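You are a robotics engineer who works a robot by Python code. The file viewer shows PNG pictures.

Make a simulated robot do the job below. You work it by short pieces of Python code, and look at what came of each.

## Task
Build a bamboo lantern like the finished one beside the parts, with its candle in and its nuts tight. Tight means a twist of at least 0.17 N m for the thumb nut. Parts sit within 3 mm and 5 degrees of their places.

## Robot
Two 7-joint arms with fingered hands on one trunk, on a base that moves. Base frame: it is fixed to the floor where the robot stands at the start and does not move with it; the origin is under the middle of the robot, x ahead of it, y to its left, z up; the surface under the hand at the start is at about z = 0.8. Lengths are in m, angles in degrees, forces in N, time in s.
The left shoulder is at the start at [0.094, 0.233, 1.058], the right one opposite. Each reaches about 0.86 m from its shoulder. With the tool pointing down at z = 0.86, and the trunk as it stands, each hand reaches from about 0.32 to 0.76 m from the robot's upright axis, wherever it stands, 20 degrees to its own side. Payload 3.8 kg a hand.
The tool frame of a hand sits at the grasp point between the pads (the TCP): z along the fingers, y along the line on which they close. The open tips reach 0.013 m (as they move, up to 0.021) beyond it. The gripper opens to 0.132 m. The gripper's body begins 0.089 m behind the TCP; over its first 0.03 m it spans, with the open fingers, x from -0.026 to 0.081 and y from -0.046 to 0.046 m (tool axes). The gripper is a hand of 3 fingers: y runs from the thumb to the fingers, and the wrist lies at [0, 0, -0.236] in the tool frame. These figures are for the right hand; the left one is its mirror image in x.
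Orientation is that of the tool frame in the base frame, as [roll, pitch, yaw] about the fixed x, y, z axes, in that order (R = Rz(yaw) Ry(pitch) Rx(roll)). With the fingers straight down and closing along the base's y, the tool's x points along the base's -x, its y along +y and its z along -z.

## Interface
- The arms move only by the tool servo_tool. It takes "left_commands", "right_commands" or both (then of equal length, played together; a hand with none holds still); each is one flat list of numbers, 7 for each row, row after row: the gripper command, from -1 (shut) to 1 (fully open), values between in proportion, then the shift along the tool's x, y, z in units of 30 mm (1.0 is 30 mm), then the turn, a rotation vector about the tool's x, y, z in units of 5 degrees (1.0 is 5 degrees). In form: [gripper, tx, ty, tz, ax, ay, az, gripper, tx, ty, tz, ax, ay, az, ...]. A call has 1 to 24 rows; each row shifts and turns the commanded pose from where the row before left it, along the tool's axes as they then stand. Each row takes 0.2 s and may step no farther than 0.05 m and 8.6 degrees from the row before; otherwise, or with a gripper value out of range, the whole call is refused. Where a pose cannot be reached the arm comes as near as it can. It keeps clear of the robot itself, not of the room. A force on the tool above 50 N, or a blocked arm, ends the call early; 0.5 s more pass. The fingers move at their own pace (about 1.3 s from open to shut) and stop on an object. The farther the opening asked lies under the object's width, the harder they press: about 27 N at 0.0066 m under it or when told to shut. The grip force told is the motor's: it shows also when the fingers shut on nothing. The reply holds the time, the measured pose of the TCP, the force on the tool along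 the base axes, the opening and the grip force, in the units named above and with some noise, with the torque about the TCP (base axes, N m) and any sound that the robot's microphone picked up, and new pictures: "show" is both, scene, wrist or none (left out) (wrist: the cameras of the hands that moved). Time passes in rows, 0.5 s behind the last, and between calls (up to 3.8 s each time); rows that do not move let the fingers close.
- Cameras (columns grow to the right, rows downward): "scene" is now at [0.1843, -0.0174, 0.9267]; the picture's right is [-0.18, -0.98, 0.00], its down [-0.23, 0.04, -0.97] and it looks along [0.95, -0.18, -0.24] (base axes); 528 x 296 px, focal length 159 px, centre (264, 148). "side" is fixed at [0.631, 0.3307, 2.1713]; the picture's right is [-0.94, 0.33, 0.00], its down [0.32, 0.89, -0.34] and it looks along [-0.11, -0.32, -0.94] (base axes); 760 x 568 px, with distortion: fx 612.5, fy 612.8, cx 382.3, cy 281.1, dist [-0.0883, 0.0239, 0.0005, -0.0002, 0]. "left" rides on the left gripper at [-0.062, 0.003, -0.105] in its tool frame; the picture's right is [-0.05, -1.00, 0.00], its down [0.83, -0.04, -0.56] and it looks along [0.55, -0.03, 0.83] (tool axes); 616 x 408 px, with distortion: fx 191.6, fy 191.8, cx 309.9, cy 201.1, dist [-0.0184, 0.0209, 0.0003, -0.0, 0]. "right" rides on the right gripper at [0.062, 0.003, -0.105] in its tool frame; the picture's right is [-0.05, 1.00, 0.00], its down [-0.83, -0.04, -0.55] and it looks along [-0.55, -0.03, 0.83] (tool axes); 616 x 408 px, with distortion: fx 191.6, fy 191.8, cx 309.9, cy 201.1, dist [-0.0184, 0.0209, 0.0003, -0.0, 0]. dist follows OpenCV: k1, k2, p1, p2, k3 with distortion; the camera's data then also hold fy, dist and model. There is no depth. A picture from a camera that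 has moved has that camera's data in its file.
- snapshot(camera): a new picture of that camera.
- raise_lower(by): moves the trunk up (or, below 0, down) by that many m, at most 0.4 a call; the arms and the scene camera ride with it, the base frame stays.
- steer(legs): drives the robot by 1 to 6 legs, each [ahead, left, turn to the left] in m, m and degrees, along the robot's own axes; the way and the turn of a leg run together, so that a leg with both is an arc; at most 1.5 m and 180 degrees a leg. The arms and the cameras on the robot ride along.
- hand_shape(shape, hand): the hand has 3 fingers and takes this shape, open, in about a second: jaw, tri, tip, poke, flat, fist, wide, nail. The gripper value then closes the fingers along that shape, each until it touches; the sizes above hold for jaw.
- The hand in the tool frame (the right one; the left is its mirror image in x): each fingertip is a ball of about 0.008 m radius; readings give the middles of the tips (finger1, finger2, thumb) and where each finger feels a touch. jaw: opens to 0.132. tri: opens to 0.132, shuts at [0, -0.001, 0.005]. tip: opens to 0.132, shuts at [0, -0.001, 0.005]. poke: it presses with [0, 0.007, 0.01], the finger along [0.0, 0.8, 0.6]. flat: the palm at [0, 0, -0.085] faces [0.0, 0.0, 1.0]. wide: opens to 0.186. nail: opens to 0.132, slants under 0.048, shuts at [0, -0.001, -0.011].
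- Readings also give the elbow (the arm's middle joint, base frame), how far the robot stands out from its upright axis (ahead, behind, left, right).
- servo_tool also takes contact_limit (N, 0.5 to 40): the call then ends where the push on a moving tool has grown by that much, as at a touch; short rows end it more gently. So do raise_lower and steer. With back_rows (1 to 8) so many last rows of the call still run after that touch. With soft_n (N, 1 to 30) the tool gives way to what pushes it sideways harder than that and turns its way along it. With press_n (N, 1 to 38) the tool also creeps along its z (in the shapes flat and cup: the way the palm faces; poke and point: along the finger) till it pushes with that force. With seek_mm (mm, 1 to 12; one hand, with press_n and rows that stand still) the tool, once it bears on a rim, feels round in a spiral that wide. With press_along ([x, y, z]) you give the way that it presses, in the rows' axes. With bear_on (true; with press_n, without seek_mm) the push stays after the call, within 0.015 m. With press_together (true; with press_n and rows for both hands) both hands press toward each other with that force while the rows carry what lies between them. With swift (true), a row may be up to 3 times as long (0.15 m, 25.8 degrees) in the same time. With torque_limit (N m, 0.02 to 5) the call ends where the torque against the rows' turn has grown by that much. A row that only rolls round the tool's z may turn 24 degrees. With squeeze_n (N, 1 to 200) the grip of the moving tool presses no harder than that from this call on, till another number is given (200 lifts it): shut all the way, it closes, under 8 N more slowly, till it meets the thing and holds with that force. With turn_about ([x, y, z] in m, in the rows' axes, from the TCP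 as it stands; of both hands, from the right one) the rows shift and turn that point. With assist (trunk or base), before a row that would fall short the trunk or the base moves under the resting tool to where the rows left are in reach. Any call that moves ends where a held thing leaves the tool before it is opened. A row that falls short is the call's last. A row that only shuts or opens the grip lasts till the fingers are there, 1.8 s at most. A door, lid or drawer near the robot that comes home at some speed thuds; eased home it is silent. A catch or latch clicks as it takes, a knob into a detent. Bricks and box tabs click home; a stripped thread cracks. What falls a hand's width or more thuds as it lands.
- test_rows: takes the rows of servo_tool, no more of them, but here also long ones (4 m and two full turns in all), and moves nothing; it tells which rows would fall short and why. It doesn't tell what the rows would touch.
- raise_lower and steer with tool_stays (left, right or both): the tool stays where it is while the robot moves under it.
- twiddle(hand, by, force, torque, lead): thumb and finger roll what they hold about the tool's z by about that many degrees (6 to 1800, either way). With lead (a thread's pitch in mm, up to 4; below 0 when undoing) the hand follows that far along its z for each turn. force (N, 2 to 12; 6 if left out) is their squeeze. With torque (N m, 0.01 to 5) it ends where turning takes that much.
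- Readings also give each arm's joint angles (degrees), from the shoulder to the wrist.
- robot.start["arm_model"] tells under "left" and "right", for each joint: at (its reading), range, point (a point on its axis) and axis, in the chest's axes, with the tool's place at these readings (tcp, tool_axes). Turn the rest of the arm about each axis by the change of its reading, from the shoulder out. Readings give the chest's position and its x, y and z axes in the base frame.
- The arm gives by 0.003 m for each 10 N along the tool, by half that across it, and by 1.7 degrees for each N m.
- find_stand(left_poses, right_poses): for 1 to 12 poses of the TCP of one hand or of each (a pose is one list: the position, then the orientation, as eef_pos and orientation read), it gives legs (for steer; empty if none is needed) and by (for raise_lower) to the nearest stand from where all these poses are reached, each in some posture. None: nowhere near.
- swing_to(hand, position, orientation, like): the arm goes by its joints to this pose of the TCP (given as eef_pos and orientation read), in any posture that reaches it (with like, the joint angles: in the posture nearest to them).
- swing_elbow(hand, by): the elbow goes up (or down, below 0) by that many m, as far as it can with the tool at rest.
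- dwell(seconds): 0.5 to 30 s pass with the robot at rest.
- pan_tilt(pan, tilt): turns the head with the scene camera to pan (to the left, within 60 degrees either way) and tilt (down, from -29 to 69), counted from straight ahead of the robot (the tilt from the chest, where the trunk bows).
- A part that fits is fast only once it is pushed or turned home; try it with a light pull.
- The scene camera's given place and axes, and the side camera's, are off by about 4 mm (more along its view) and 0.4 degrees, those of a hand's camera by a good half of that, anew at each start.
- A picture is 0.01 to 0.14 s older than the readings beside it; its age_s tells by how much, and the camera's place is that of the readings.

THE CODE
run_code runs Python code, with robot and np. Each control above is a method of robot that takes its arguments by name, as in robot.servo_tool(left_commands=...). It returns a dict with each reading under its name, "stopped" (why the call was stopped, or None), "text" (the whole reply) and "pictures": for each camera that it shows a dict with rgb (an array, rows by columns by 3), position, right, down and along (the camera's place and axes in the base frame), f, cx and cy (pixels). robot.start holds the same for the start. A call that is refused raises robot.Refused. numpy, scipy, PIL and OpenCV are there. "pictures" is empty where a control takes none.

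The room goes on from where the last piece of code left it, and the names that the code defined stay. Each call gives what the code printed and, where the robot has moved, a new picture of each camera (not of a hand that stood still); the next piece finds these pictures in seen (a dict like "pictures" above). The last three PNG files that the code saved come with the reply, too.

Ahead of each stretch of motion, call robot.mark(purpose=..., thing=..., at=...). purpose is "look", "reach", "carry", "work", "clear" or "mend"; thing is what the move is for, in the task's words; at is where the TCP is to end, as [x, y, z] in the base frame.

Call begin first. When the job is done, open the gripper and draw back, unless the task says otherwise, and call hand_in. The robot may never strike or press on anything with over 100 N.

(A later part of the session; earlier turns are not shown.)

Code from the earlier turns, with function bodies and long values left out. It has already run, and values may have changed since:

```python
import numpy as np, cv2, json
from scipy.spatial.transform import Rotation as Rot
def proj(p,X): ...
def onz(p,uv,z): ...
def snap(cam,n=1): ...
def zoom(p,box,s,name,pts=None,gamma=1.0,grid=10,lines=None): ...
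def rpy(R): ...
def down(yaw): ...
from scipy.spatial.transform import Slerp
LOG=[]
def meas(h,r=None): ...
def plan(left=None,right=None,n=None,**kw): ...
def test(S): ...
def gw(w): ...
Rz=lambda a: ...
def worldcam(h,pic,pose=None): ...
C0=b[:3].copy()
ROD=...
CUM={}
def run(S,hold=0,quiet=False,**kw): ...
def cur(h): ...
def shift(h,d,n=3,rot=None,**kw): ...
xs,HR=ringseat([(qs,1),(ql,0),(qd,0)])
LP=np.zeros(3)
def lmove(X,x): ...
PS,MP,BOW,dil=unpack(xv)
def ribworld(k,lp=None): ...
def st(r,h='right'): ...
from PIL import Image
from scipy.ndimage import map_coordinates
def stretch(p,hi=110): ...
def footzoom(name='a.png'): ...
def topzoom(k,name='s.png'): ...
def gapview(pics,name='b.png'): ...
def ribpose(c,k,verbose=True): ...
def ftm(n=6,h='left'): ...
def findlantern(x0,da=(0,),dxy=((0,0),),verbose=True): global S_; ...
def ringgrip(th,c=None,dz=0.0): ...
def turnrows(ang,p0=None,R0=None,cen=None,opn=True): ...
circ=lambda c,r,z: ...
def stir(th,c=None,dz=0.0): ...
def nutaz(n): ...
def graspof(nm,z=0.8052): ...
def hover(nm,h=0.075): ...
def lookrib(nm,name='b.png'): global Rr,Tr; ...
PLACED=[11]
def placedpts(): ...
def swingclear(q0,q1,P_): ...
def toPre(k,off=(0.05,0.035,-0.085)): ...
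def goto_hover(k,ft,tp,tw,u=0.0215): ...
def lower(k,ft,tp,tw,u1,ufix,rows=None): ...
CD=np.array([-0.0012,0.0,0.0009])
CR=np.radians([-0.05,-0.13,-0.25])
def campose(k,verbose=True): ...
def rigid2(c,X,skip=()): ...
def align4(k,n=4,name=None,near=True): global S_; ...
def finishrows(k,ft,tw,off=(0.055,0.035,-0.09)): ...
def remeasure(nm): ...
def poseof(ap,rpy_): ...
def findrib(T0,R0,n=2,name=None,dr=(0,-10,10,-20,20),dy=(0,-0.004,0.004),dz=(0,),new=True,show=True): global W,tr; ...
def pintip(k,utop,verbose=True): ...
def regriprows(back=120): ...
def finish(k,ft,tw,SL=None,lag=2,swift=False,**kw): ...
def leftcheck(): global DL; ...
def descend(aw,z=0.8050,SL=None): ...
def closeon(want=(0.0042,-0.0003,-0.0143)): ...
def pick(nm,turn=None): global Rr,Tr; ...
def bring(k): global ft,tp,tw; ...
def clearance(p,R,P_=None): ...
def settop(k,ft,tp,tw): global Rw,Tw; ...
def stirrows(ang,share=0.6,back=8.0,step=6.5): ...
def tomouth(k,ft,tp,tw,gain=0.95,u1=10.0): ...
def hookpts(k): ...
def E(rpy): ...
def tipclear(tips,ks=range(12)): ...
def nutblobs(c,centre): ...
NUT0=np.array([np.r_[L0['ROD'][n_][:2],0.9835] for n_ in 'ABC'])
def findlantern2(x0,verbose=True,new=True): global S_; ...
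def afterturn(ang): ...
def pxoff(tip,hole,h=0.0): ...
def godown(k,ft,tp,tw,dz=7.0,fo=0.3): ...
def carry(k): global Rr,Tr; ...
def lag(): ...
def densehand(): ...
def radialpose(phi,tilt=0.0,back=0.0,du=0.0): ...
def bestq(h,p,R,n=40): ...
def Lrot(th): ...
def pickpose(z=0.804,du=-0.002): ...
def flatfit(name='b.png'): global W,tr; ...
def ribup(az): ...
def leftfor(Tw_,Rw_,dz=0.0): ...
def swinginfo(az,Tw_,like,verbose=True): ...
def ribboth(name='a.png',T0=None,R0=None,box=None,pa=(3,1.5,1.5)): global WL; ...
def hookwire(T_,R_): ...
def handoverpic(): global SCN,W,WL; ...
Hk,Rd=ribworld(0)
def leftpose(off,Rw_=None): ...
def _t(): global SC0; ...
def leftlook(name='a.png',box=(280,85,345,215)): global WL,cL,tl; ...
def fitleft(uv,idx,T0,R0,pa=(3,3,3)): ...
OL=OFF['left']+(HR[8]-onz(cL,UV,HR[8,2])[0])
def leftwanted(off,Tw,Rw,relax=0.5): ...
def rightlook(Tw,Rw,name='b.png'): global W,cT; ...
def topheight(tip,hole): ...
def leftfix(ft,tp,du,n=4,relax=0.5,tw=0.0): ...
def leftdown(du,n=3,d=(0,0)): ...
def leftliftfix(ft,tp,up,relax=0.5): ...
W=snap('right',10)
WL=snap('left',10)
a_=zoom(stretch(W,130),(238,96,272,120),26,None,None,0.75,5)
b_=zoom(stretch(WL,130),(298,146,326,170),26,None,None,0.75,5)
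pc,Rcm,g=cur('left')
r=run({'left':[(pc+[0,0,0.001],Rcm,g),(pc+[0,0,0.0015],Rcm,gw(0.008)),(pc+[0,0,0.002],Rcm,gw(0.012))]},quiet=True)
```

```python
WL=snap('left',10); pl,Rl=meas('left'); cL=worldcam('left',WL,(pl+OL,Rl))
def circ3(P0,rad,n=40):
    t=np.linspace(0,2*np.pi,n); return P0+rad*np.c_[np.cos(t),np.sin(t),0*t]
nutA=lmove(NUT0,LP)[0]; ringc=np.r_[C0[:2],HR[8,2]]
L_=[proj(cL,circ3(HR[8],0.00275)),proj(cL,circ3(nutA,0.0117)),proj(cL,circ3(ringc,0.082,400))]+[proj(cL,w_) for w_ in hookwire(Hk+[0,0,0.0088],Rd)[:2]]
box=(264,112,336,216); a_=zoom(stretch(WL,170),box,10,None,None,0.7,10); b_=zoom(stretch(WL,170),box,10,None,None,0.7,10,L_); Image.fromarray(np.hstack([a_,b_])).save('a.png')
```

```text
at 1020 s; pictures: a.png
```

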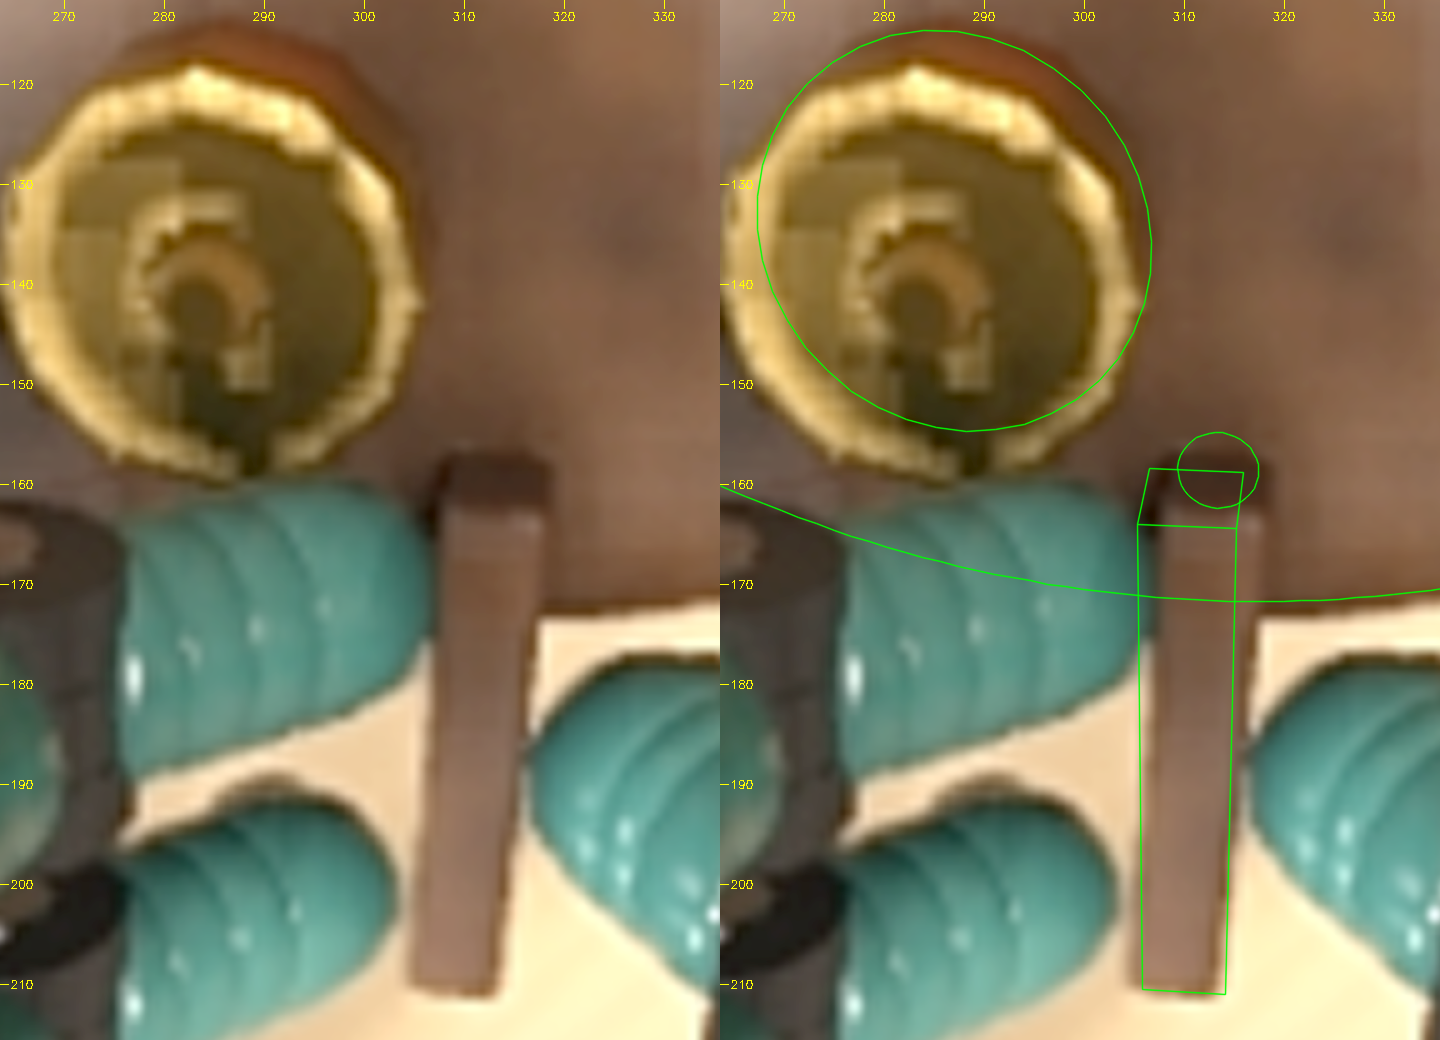

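```python
pc,Rcm,g=cur('left'); robot.mark(purpose='mend',thing='rib',at=[float(x) for x in pc+Rd@[0.002,0.0025,-0.0028]])
print((Rd.T@(pc-meas('left')[0])*1e3).round(1))
S=[(pc+Rd@[0.002,0.0025,-0.0003],Rz(1)@Rcm,gw(0.015)),(pc+Rd@[0.002,0.0028,-0.0015],Rz(3.3)@Rcm,gw(0.015)),(pc+Rd@[0.002,0.0028,-0.0024],Rz(5.3)@Rcm,gw(0.012)),(pc+Rd@[0.002,0.0028,-0.0026],Rz(5.3)@Rcm,gw(0.0088))]
r=run({'left':S},quiet=True); st(r,'left'); print([l for l in r['text'].splitlines() if 'sound' in l or 'heard' in l])
def leftlook2():
    global WL,cL
    WL=snap('left',6); pl,Rl=meas('left'); cL=worldcam('left',WL,(pl+OL,Rl))
    L_=[proj(cL,circ3(HR[8],0.00275)),proj(cL,circ3(nutA,0.0117)),proj(cL,circ3(ringc,0.082,400))]+[proj(cL,w_) for w_ in hookwire(Hk,Rd)[:2]]
    box=(264,105,336,216); a_=zoom(stretch(WL,170),box,8,None,None,0.7,10); b_=zoom(stretch(WL,170),box,8,None,None,0.7,10,L_); Image.fromarray(np.hstack([a_,b_])).save('a.png')
leftlook2(); rightlook(*ribworld(0))
```

```text
[ 0.3  0.2 -0.3]
1022.0 [0.5027, 0.0513, 0.9933] w 0.0105 g 0.1 F [0.0, -0.3, -1.3] [[-12.4, 12.8, 4.7], [11.6, 11.6, 4.0], [0.0, -10.5, 3.2]] touch [[-11.1, 4.1, 4.1], [10.7, 2.4, 2.5], [1.0, -2.6, 4.6]]
[]
at 1022 s; pictures: scene, left, side, a.png, b.png
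```

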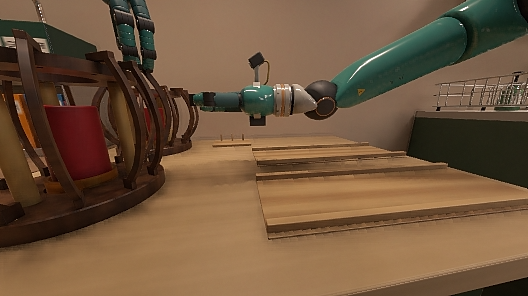

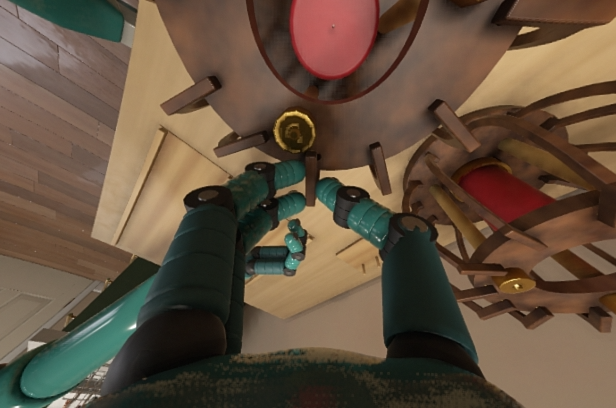

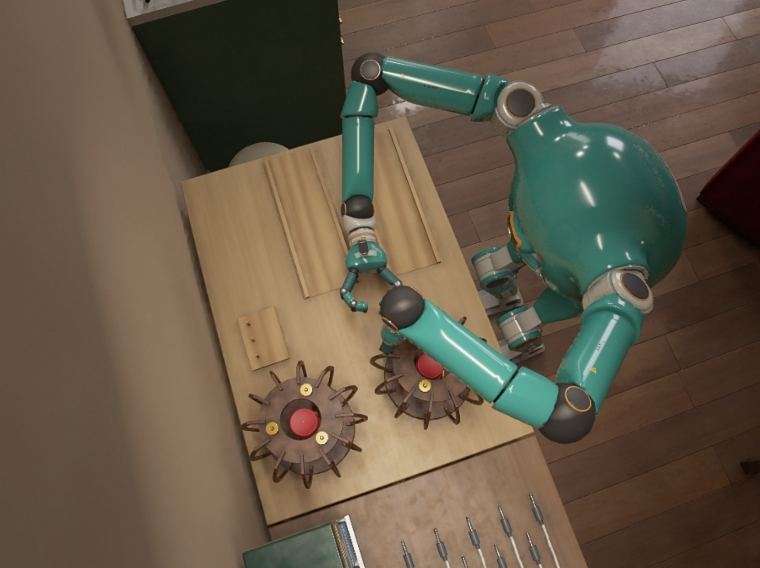

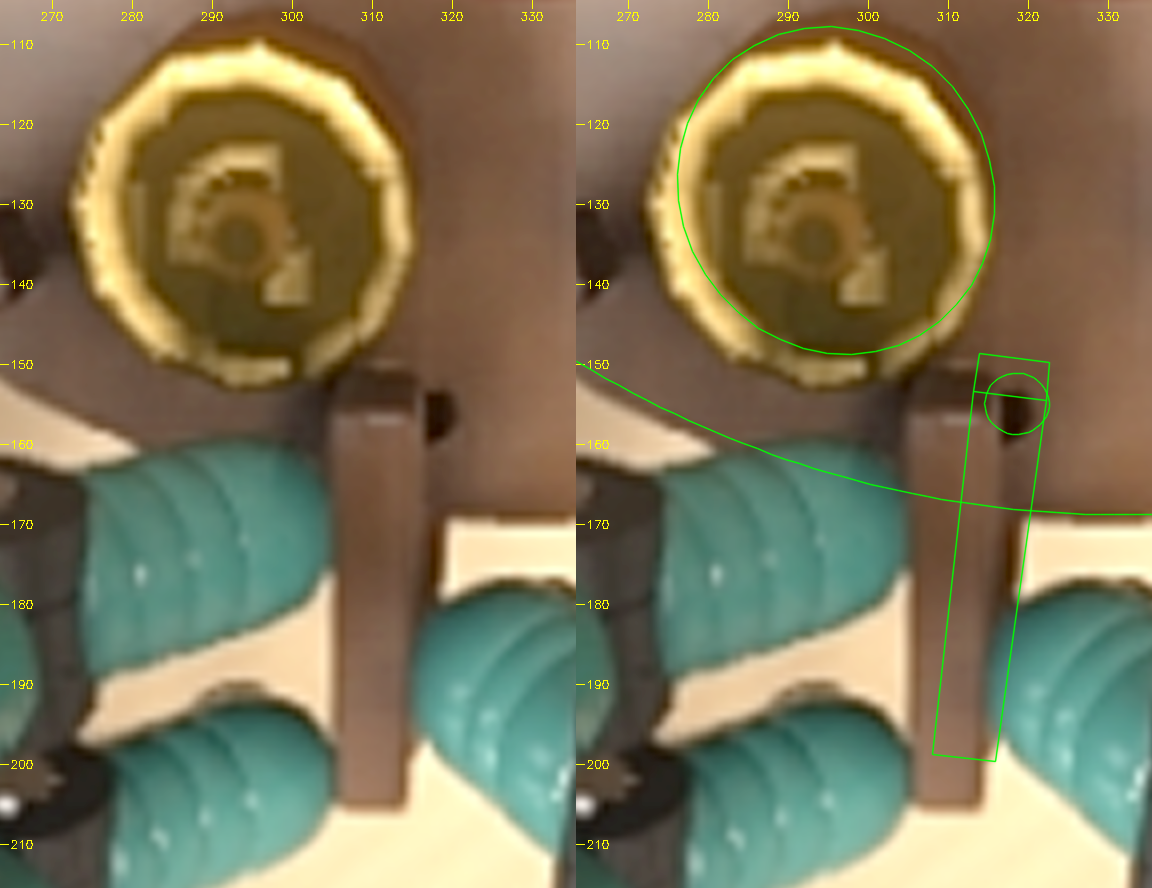

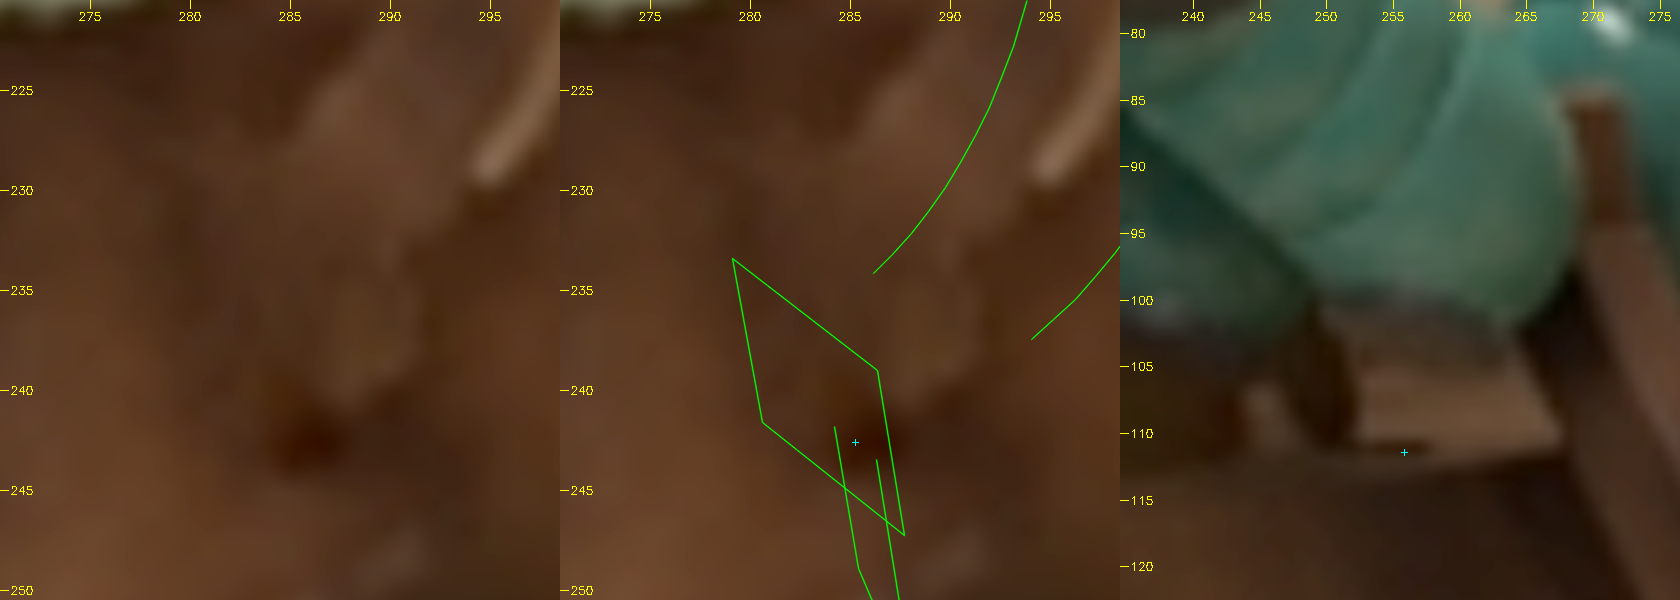

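```python
def hookoff(hole,inner,outer,htop=18.3):
    h=onz(cL,hole,HR[8,2])[0]; z=HR[8,2]+htop*1e-3; a=Rd.T@(onz(cL,inner,z)[0]-h)*1e3; b=Rd.T@(onz(cL,outer,z)[0]-h)*1e3; d=(b-a)/np.linalg.norm(b-a)
    pin=a+d*(-13.7-MP['hin']); pin2=b-d*(MP['hout']+13.7); print('  pin o,w',pin[1:].round(1),pin2[1:].round(1),'length %.1f twist %.1f'%(np.linalg.norm(b-a),np.degrees(np.arctan2(d[2],d[1])))); return 0.5*(pin+pin2)[1:],np.degrees(np.arctan2(d[2],d[1]))
po,tw_=hookoff((316.9,156.5),(310.7,156.2),(309.7,205.7))
print('right cam lateral',(250.7-255.0)/1.1, 'predicted',0.5*po[0]+0.86*po[1])
pl,Rl=meas('left'); print(rpy(Rl),(Rd.T@(cur('left')[0]-pl)*1e3).round(1))
```

```text
pin o,w [-2.9 -3.3] [-1.7 -3.2] length 36.7 twist 4.5
right cam lateral -3.909090909090919 predicted -3.9561969505390806
[175.9  -3.1 -52.7] [ 0.1  0.9 -0.7]
at 1022 s; pictures: none, as the robot has not moved
```

```python
pc,Rcm,g=cur('left'); pl,Rl=meas('left'); p0=pc+Rd@[0,-0.0008,0.0003]; pin=HR[8]+Rd@[0,-0.0023,-0.0032]-OL; pin[2]=p0[2]
dR=Rz(-4.0); p1=pin+dR@(p0-pin)+Rd@[0.0012,0.0021,0.0032]; R1=dR@Rcm; g=gw(0.001); print((Rd.T@(p1-pc)*1e3).round(1))
r=run({'left':[(p0,Rcm,gw(0.004)),(p0,Rcm,g),(p0,Rcm,g)]},squeeze_n=5,quiet=True); st(r,'left'); assert r['left_finger_force']>3
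r=run({'left':[(p0+(p1-p0)*[0.15,0.15,1],Rz(-0.6)@Rcm,g),(p0+(p1-p0)*[0.65,0.65,1],Rz(-2.6)@Rcm,g),(p1,R1,g)]},quiet=True); st(r,'left'); print((Rd.T@(cur('left')[0]-meas('left')[0])*1e3).round(1))
leftlook2(); rightlook(*ribworld(0))
```

```text
[1.2 1.2 2.3]
1023.2 [0.5009, 0.0503, 0.9946] w 0.0073 g 5.5 F [-0.2, -1.0, 0.8] [[-11.5, 10.4, 4.4], [12.3, 10.3, 4.3], [0.8, -9.3, 3.1]] touch [[-11.3, 4.1, 4.3], [10.7, 2.5, 4.4], [0.2, -3.2, 2.9]]
1024.2 [0.5047, 0.0503, 0.9946] w 0.0073 g 4.8 F [-0.8, 0.4, -0.5] [[-11.5, 10.4, 4.4], [12.3, 10.3, 4.3], [0.8, -9.3, 3.1]] touch [[-12.5, 4.2, 3.7], [11.6, 3.2, 4.3], [0.2, -3.0, 4.1]]
[0.  0.2 0.6]
at 1024 s; pictures: scene, left, side, a.png, b.png
```

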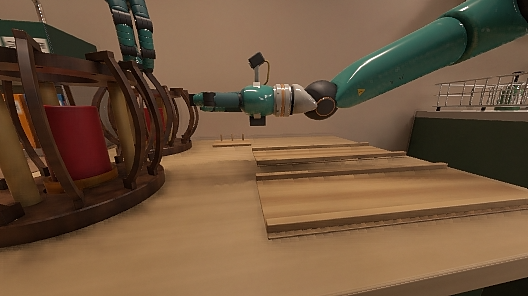

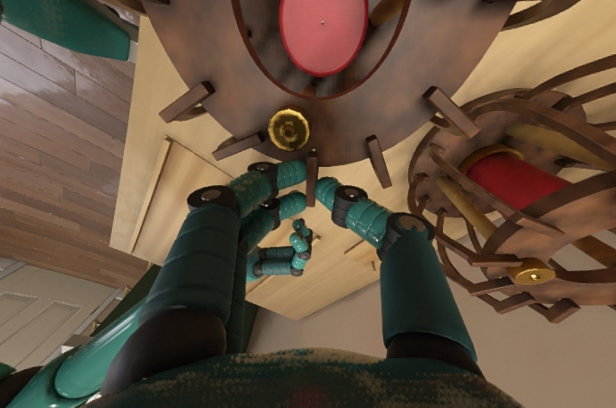

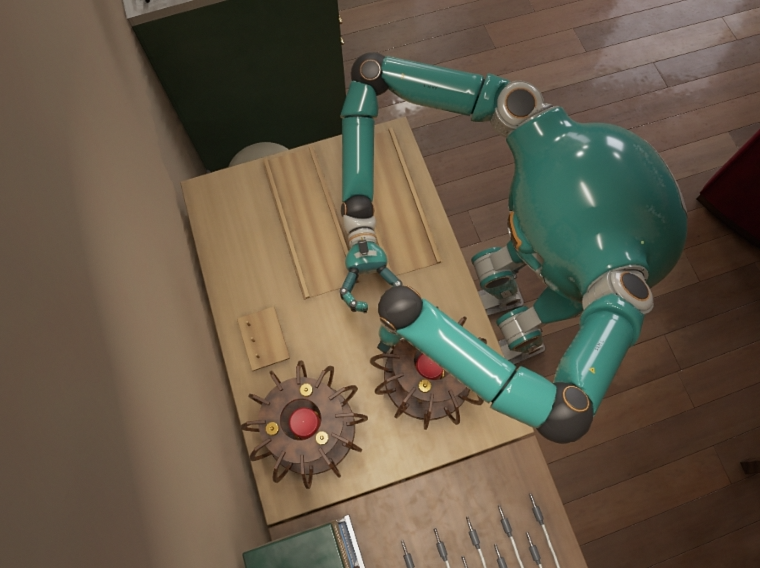

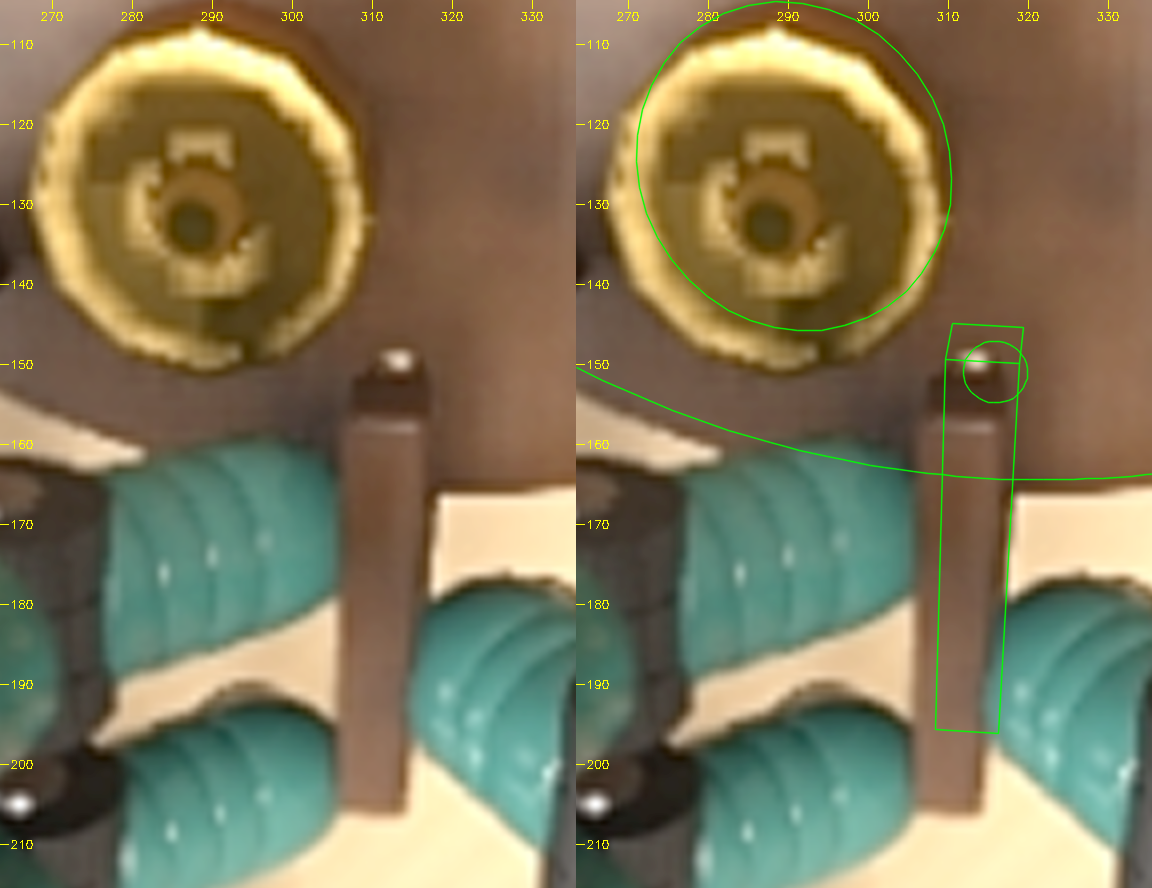

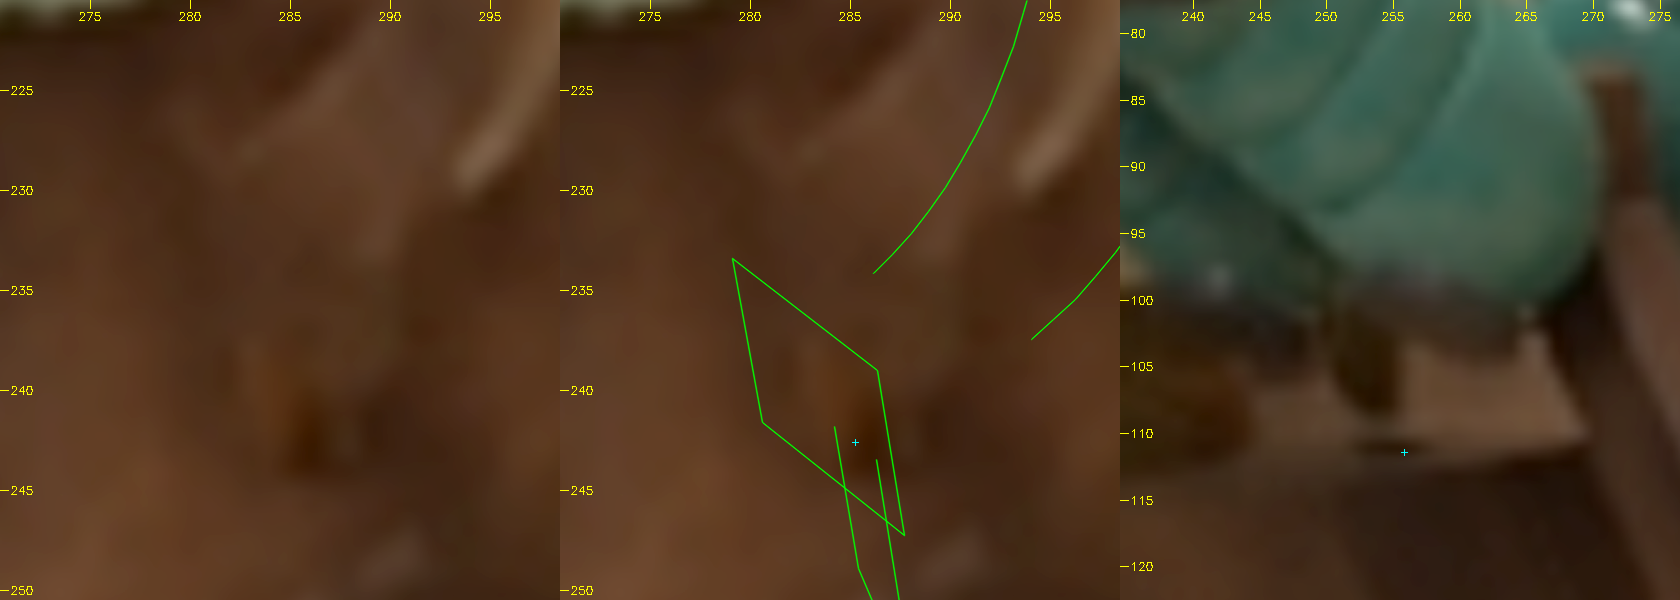

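```python
po,tw_=hookoff((313.3,152.4),(311.4,156.6),(310.0,206.2),20.0); print('right cam lateral -0.7, predicted',0.5*po[0]+0.86*po[1])
```

```text
pin o,w [-0.9 -0. ] [ 0.5 -0. ] length 36.8 twist 0.3
right cam lateral -0.7, predicted -0.09628893300658169
at 1024 s; pictures: none, as the robot has not moved
```

```python
robot.mark(purpose='carry',thing='rib',at=[float(x) for x in cur('left')[0]-[0,0,0.006]])
r=shift('left',Rd@np.array([-6.0,0.4,-0.1])*1e-3,4,quiet=True,contact_limit=3); st(r,'left'); print(r['stopped'])
if r['stopped']: CUM.pop('left',None)
leftlook2(); rightlook(*ribworld(0))
```

```text
1025.5 [0.5048, 0.0509, 0.9884] w 0.0074 g 5.5 F [1.4, -1.6, 1.0] [[-11.5, 10.4, 4.4], [12.3, 10.3, 4.3], [0.8, -9.3, 3.1]] touch [[-11.8, 3.6, 4.3], [11.1, 2.2, 3.7], [-0.6, -2.5, 3.9]]
None
at 1025 s; pictures: scene, left, side, a.png, b.png
```

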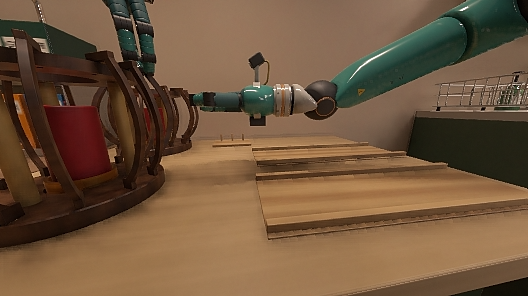

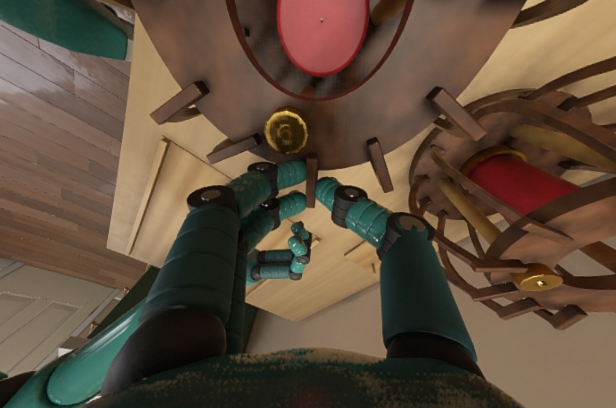

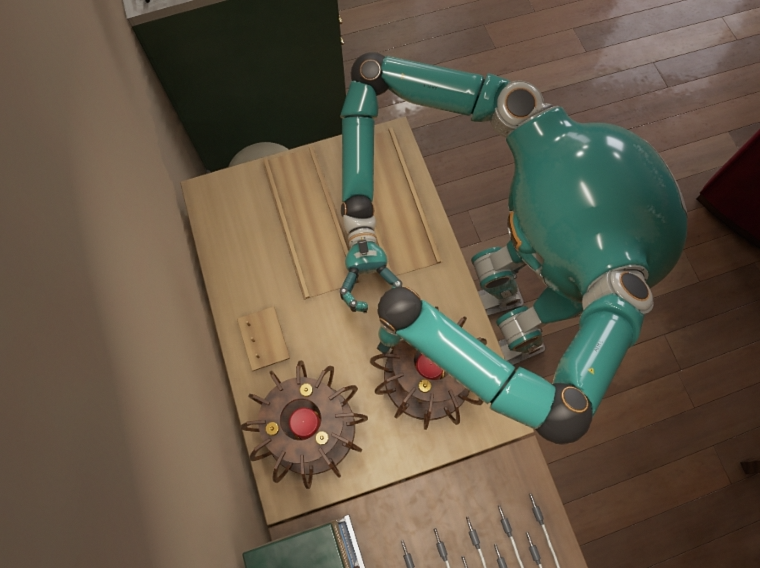

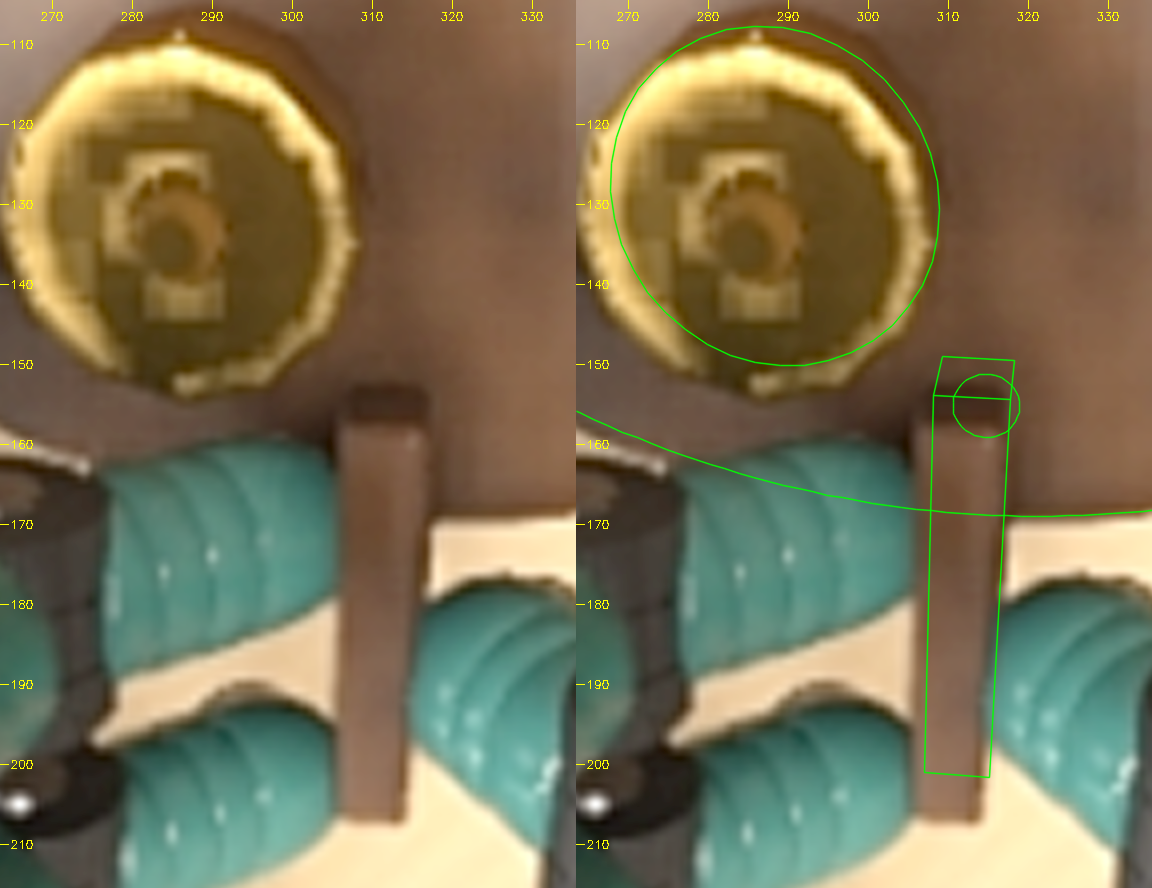

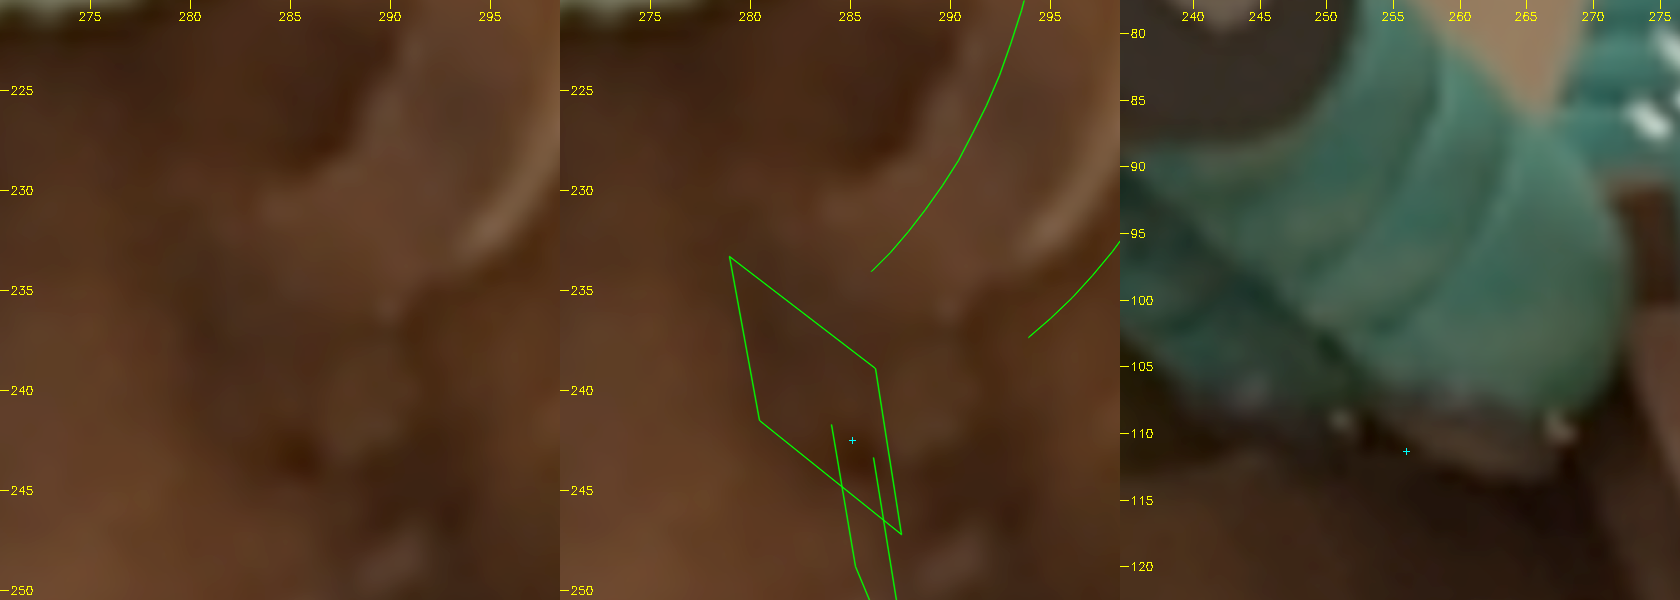

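```python
pc,Rcm,g=cur('left'); robot.mark(purpose='clear',thing='rib',at=[float(x) for x in pc+[0,0,0.024]])
o_=Rd[:,1]*0.0004
r=run({'left':[(pc+o_,Rcm,gw(0.008)),(pc+o_+[0,0,0.001],Rcm,gw(0.013)),(pc+o_+[0,0,0.005],Rcm,gw(0.014)),(pc+o_+[0,0,0.014],Rcm,gw(0.016)),(pc+o_+[0,0,0.024],Rcm,gw(0.02))]},quiet=True); st(r,'left'); PLACED.append(0)
W=snap('right',6); pm,Rm=meas('right'); cT=worldcam('right',W,(pm+CD,Rot.from_rotvec(CR).as_matrix()@Rm)); zoom(stretch(W,190),(150,70,350,270),5,'b.png',None,0.8,20);
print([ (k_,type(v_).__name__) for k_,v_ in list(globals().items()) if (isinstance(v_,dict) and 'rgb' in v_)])
print(len(LOG),[i for i,l in enumerate(LOG) if isinstance(l,dict) and l.get('pictures')][:50])
```

```text
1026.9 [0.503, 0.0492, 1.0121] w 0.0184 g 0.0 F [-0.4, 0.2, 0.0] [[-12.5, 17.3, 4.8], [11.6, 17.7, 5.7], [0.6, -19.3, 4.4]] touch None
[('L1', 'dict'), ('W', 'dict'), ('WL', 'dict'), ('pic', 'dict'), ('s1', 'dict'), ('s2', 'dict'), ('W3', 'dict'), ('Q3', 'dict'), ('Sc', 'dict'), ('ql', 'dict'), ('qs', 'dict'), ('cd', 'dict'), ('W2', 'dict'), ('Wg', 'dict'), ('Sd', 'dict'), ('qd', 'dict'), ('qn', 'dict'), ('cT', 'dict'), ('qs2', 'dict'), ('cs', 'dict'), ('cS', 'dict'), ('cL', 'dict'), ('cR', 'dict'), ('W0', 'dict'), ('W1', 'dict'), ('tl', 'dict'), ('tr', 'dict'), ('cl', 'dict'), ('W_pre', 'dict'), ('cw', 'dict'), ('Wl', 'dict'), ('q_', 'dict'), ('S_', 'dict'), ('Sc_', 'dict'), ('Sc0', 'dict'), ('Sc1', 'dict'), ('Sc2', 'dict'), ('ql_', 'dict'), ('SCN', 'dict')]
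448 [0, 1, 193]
at 1027 s; pictures: scene, left, side, b.png
```

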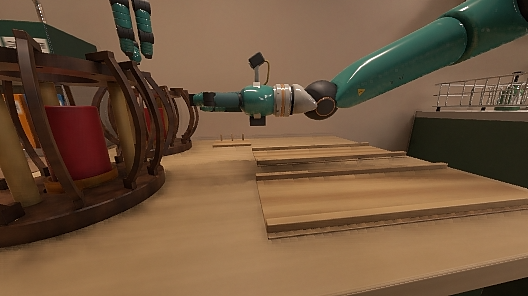

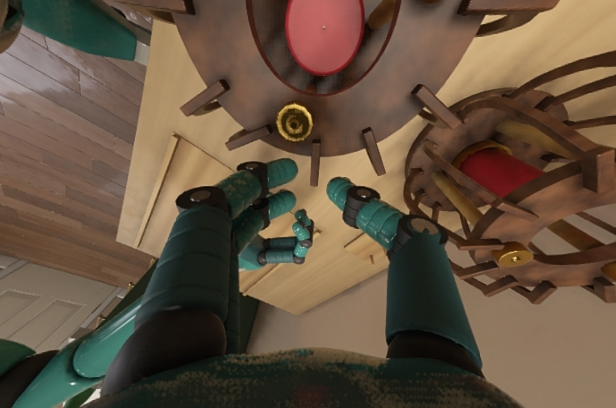

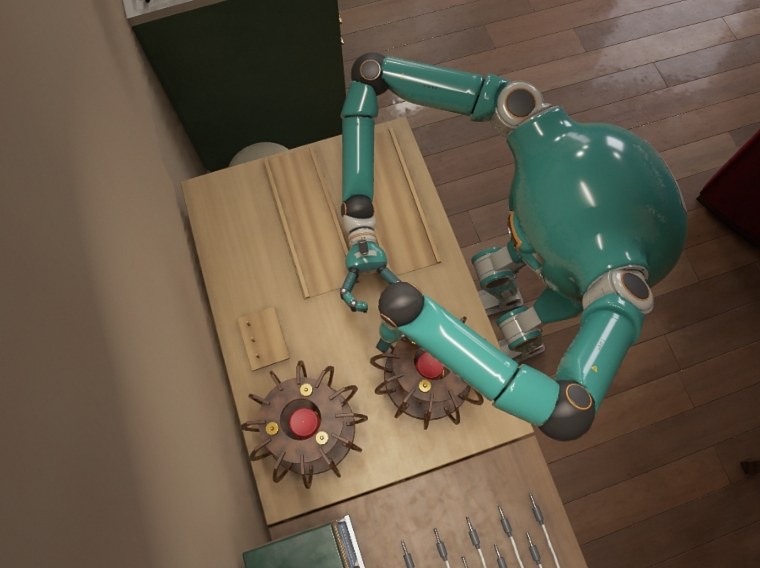

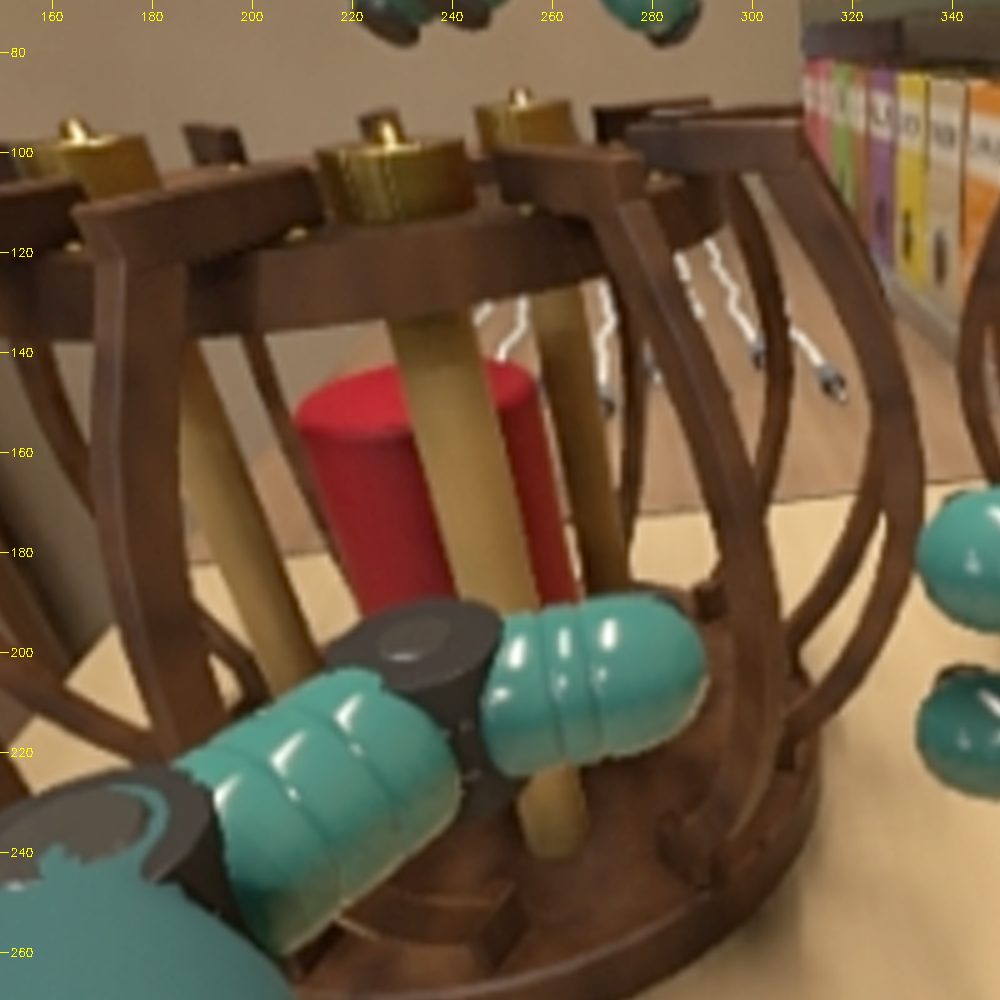

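```python
names=['L1','pic','s1','s2','W3','Q3','ql','cd','W2','Wg','qd','qn','cR','W0','W1','cl','W_pre','cw','Wl','q_','ql_','cS','cs','Sc_']
th_=[]
for n_ in names:
    im=cv2.resize(globals()[n_]['rgb'],(308,204)); im=np.ascontiguousarray(im); cv2.putText(im,n_,(5,18),0,0.6,(255,255,0),2); th_.append(im)
Image.fromarray(np.vstack([np.hstack(th_[i:i+6]) for i in range(0,24,6)])).save('a.png')
```

```text
at 1027 s; pictures: a.png
```

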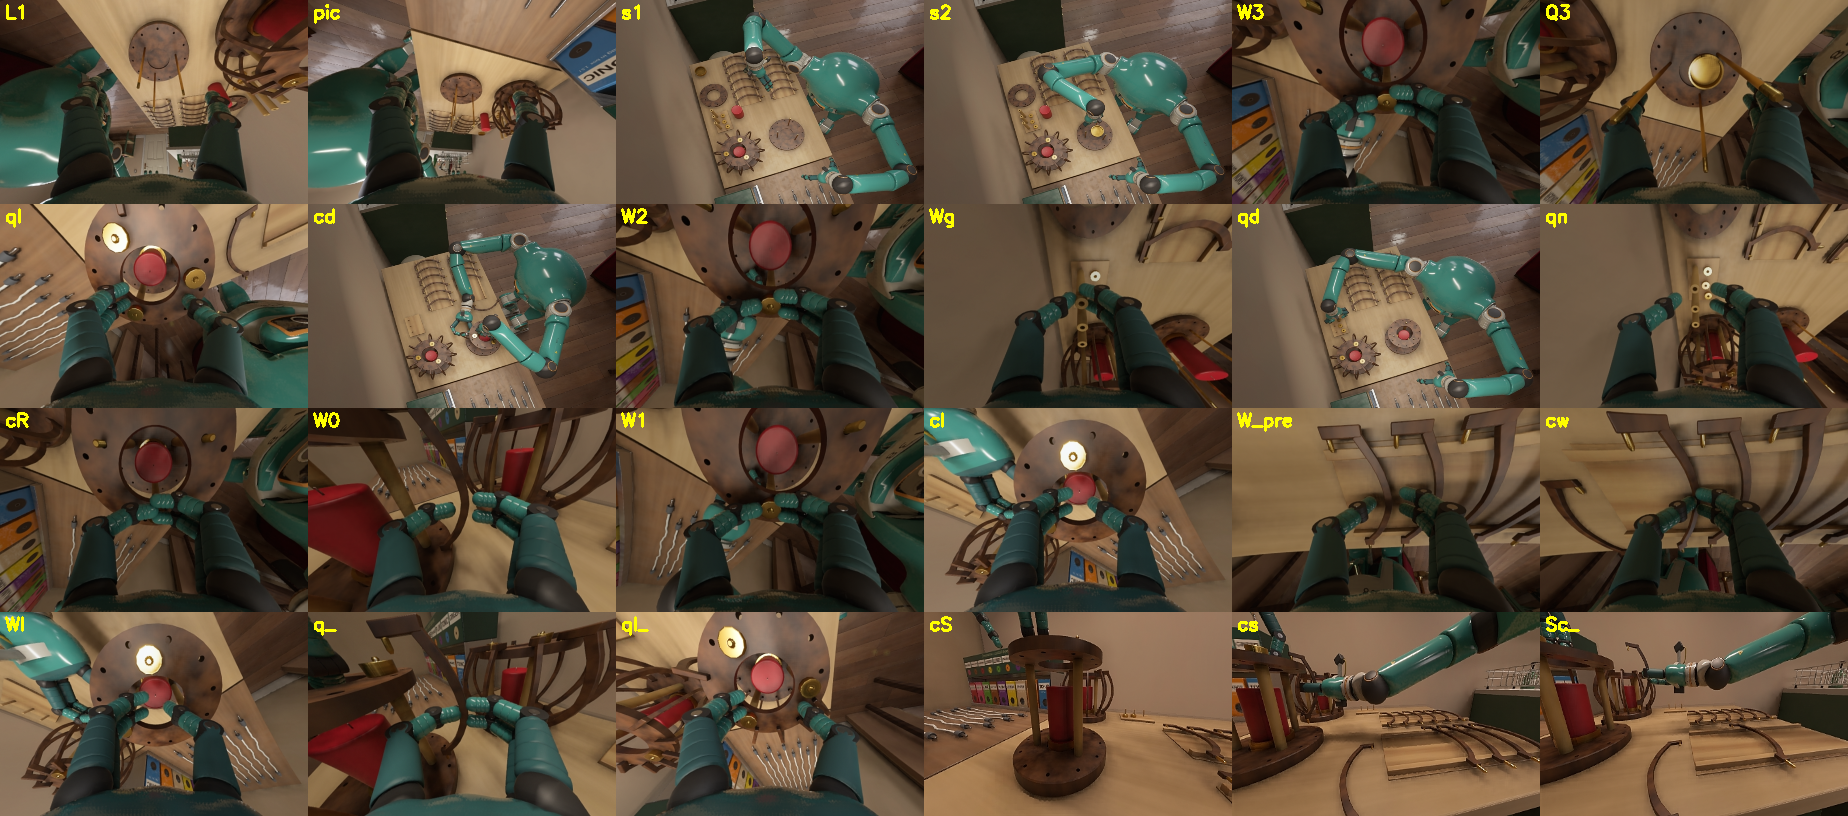

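```python
def nutpose(n,z,lead=8.0,c=None):
    """left pose (read frame) for a pinch on nut n, thumb outside"""
    c=(ROD[n]-OL) if c is None else c; R=down(nutaz(n)+lead-90); return np.r_[c[:2],z]-R[:,1]*0.00175,R
def findnut(n,name='a.png'):
    global WL,cL
    WL=snap('left',4); pl,Rl=meas('left'); cL=worldcam('left',WL,(pl,Rl)); c0=np.r_[(ROD[n]-OL)[:2],0.9830-OL[2]]
    im=WL['rgb'].astype(float); f=cv2.GaussianBlur(np.clip(im[...,1]-0.72*im[...,0]+0.25*(im[...,1]-im[...,2]),0,None)*(im[...,0]>im[...,1]*0.95),(0,0),0.6); t=np.linspace(0,2*np.pi,60,endpoint=False); e=np.c_[np.cos(t),np.sin(t),0*t]
    g=lambda P_:map_coordinates(f,proj(cL,P_).T[::-1],order=1); best=(-1e9,None)
    for dx in np.arange(-5,5.1,0.25):
        for dy in np.arange(-5,5.1,0.25):
            c=c0+[dx*1e-3,dy*1e-3,0]; sc=np.mean(np.tanh((g(c+e*0.0109)-g(c+e*0.0126))/12))
            if sc>best[0]: best=(sc,c)
    c=best[1]; print('  nut',n,'read frame',c.round(4),'off model',((c-c0)*1e3).round(1),'score %.2f'%best[0],'in tool',(Rl.T@(c-pl)*1e3).round(1)); u=proj(cL,c)[0]
    zoom(stretch(WL,220),(u[0]-60,u[1]-50,u[0]+60,u[1]+60),7,name,None,0.8,20,[proj(cL,circ3(c,0.0117))]); return c
def _t():
    pc,Rcm,g=cur('left'); p,R=nutpose('B',1.003); robot.mark(purpose='reach',thing='nut',at=[float(x) for x in nutpose('B',0.9873)[0]])
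    S=plan(left=[(0.5*(pc+p)*[1,1,0]+[0,0,1.014],Slerp([0,1],Rot.from_matrix([Rcm,R]))(0.5).as_matrix(),gw(0.026)),(p,R,gw(0.029))],step=0.025,blend=0.03); test(S); r=run(S,quiet=True); st(r,'left')
print({n:round(nutaz(n),1) for n in 'ABC'}); _t(); NC=findnut('B')
```

```text
{'A': np.float64(289.1), 'B': np.float64(49.1), 'C': np.float64(169.1)}
  test: every row is in reach
left fingertips at the last pose, as now bent (base frame): [[0.473, 0.16, 0.998], [0.492, 0.147, 0.998], [0.502, 0.184, 0.999]]
1028.7 [0.492, 0.1687, 1.0017] w 0.0275 g 0.0 F [-0.2, -0.6, 0.1] [[-12.4, 21.5, 5.5], [12.2, 21.8, 4.6], [-0.5, -23.0, 4.9]] touch None
  nut B read frame [0.4906 0.1655 0.9817] off model [-1.  -0.8  0. ] score 0.43 in tool [ 0.4  3.5 20. ]
at 1029 s; pictures: scene, left, side, a.png
```

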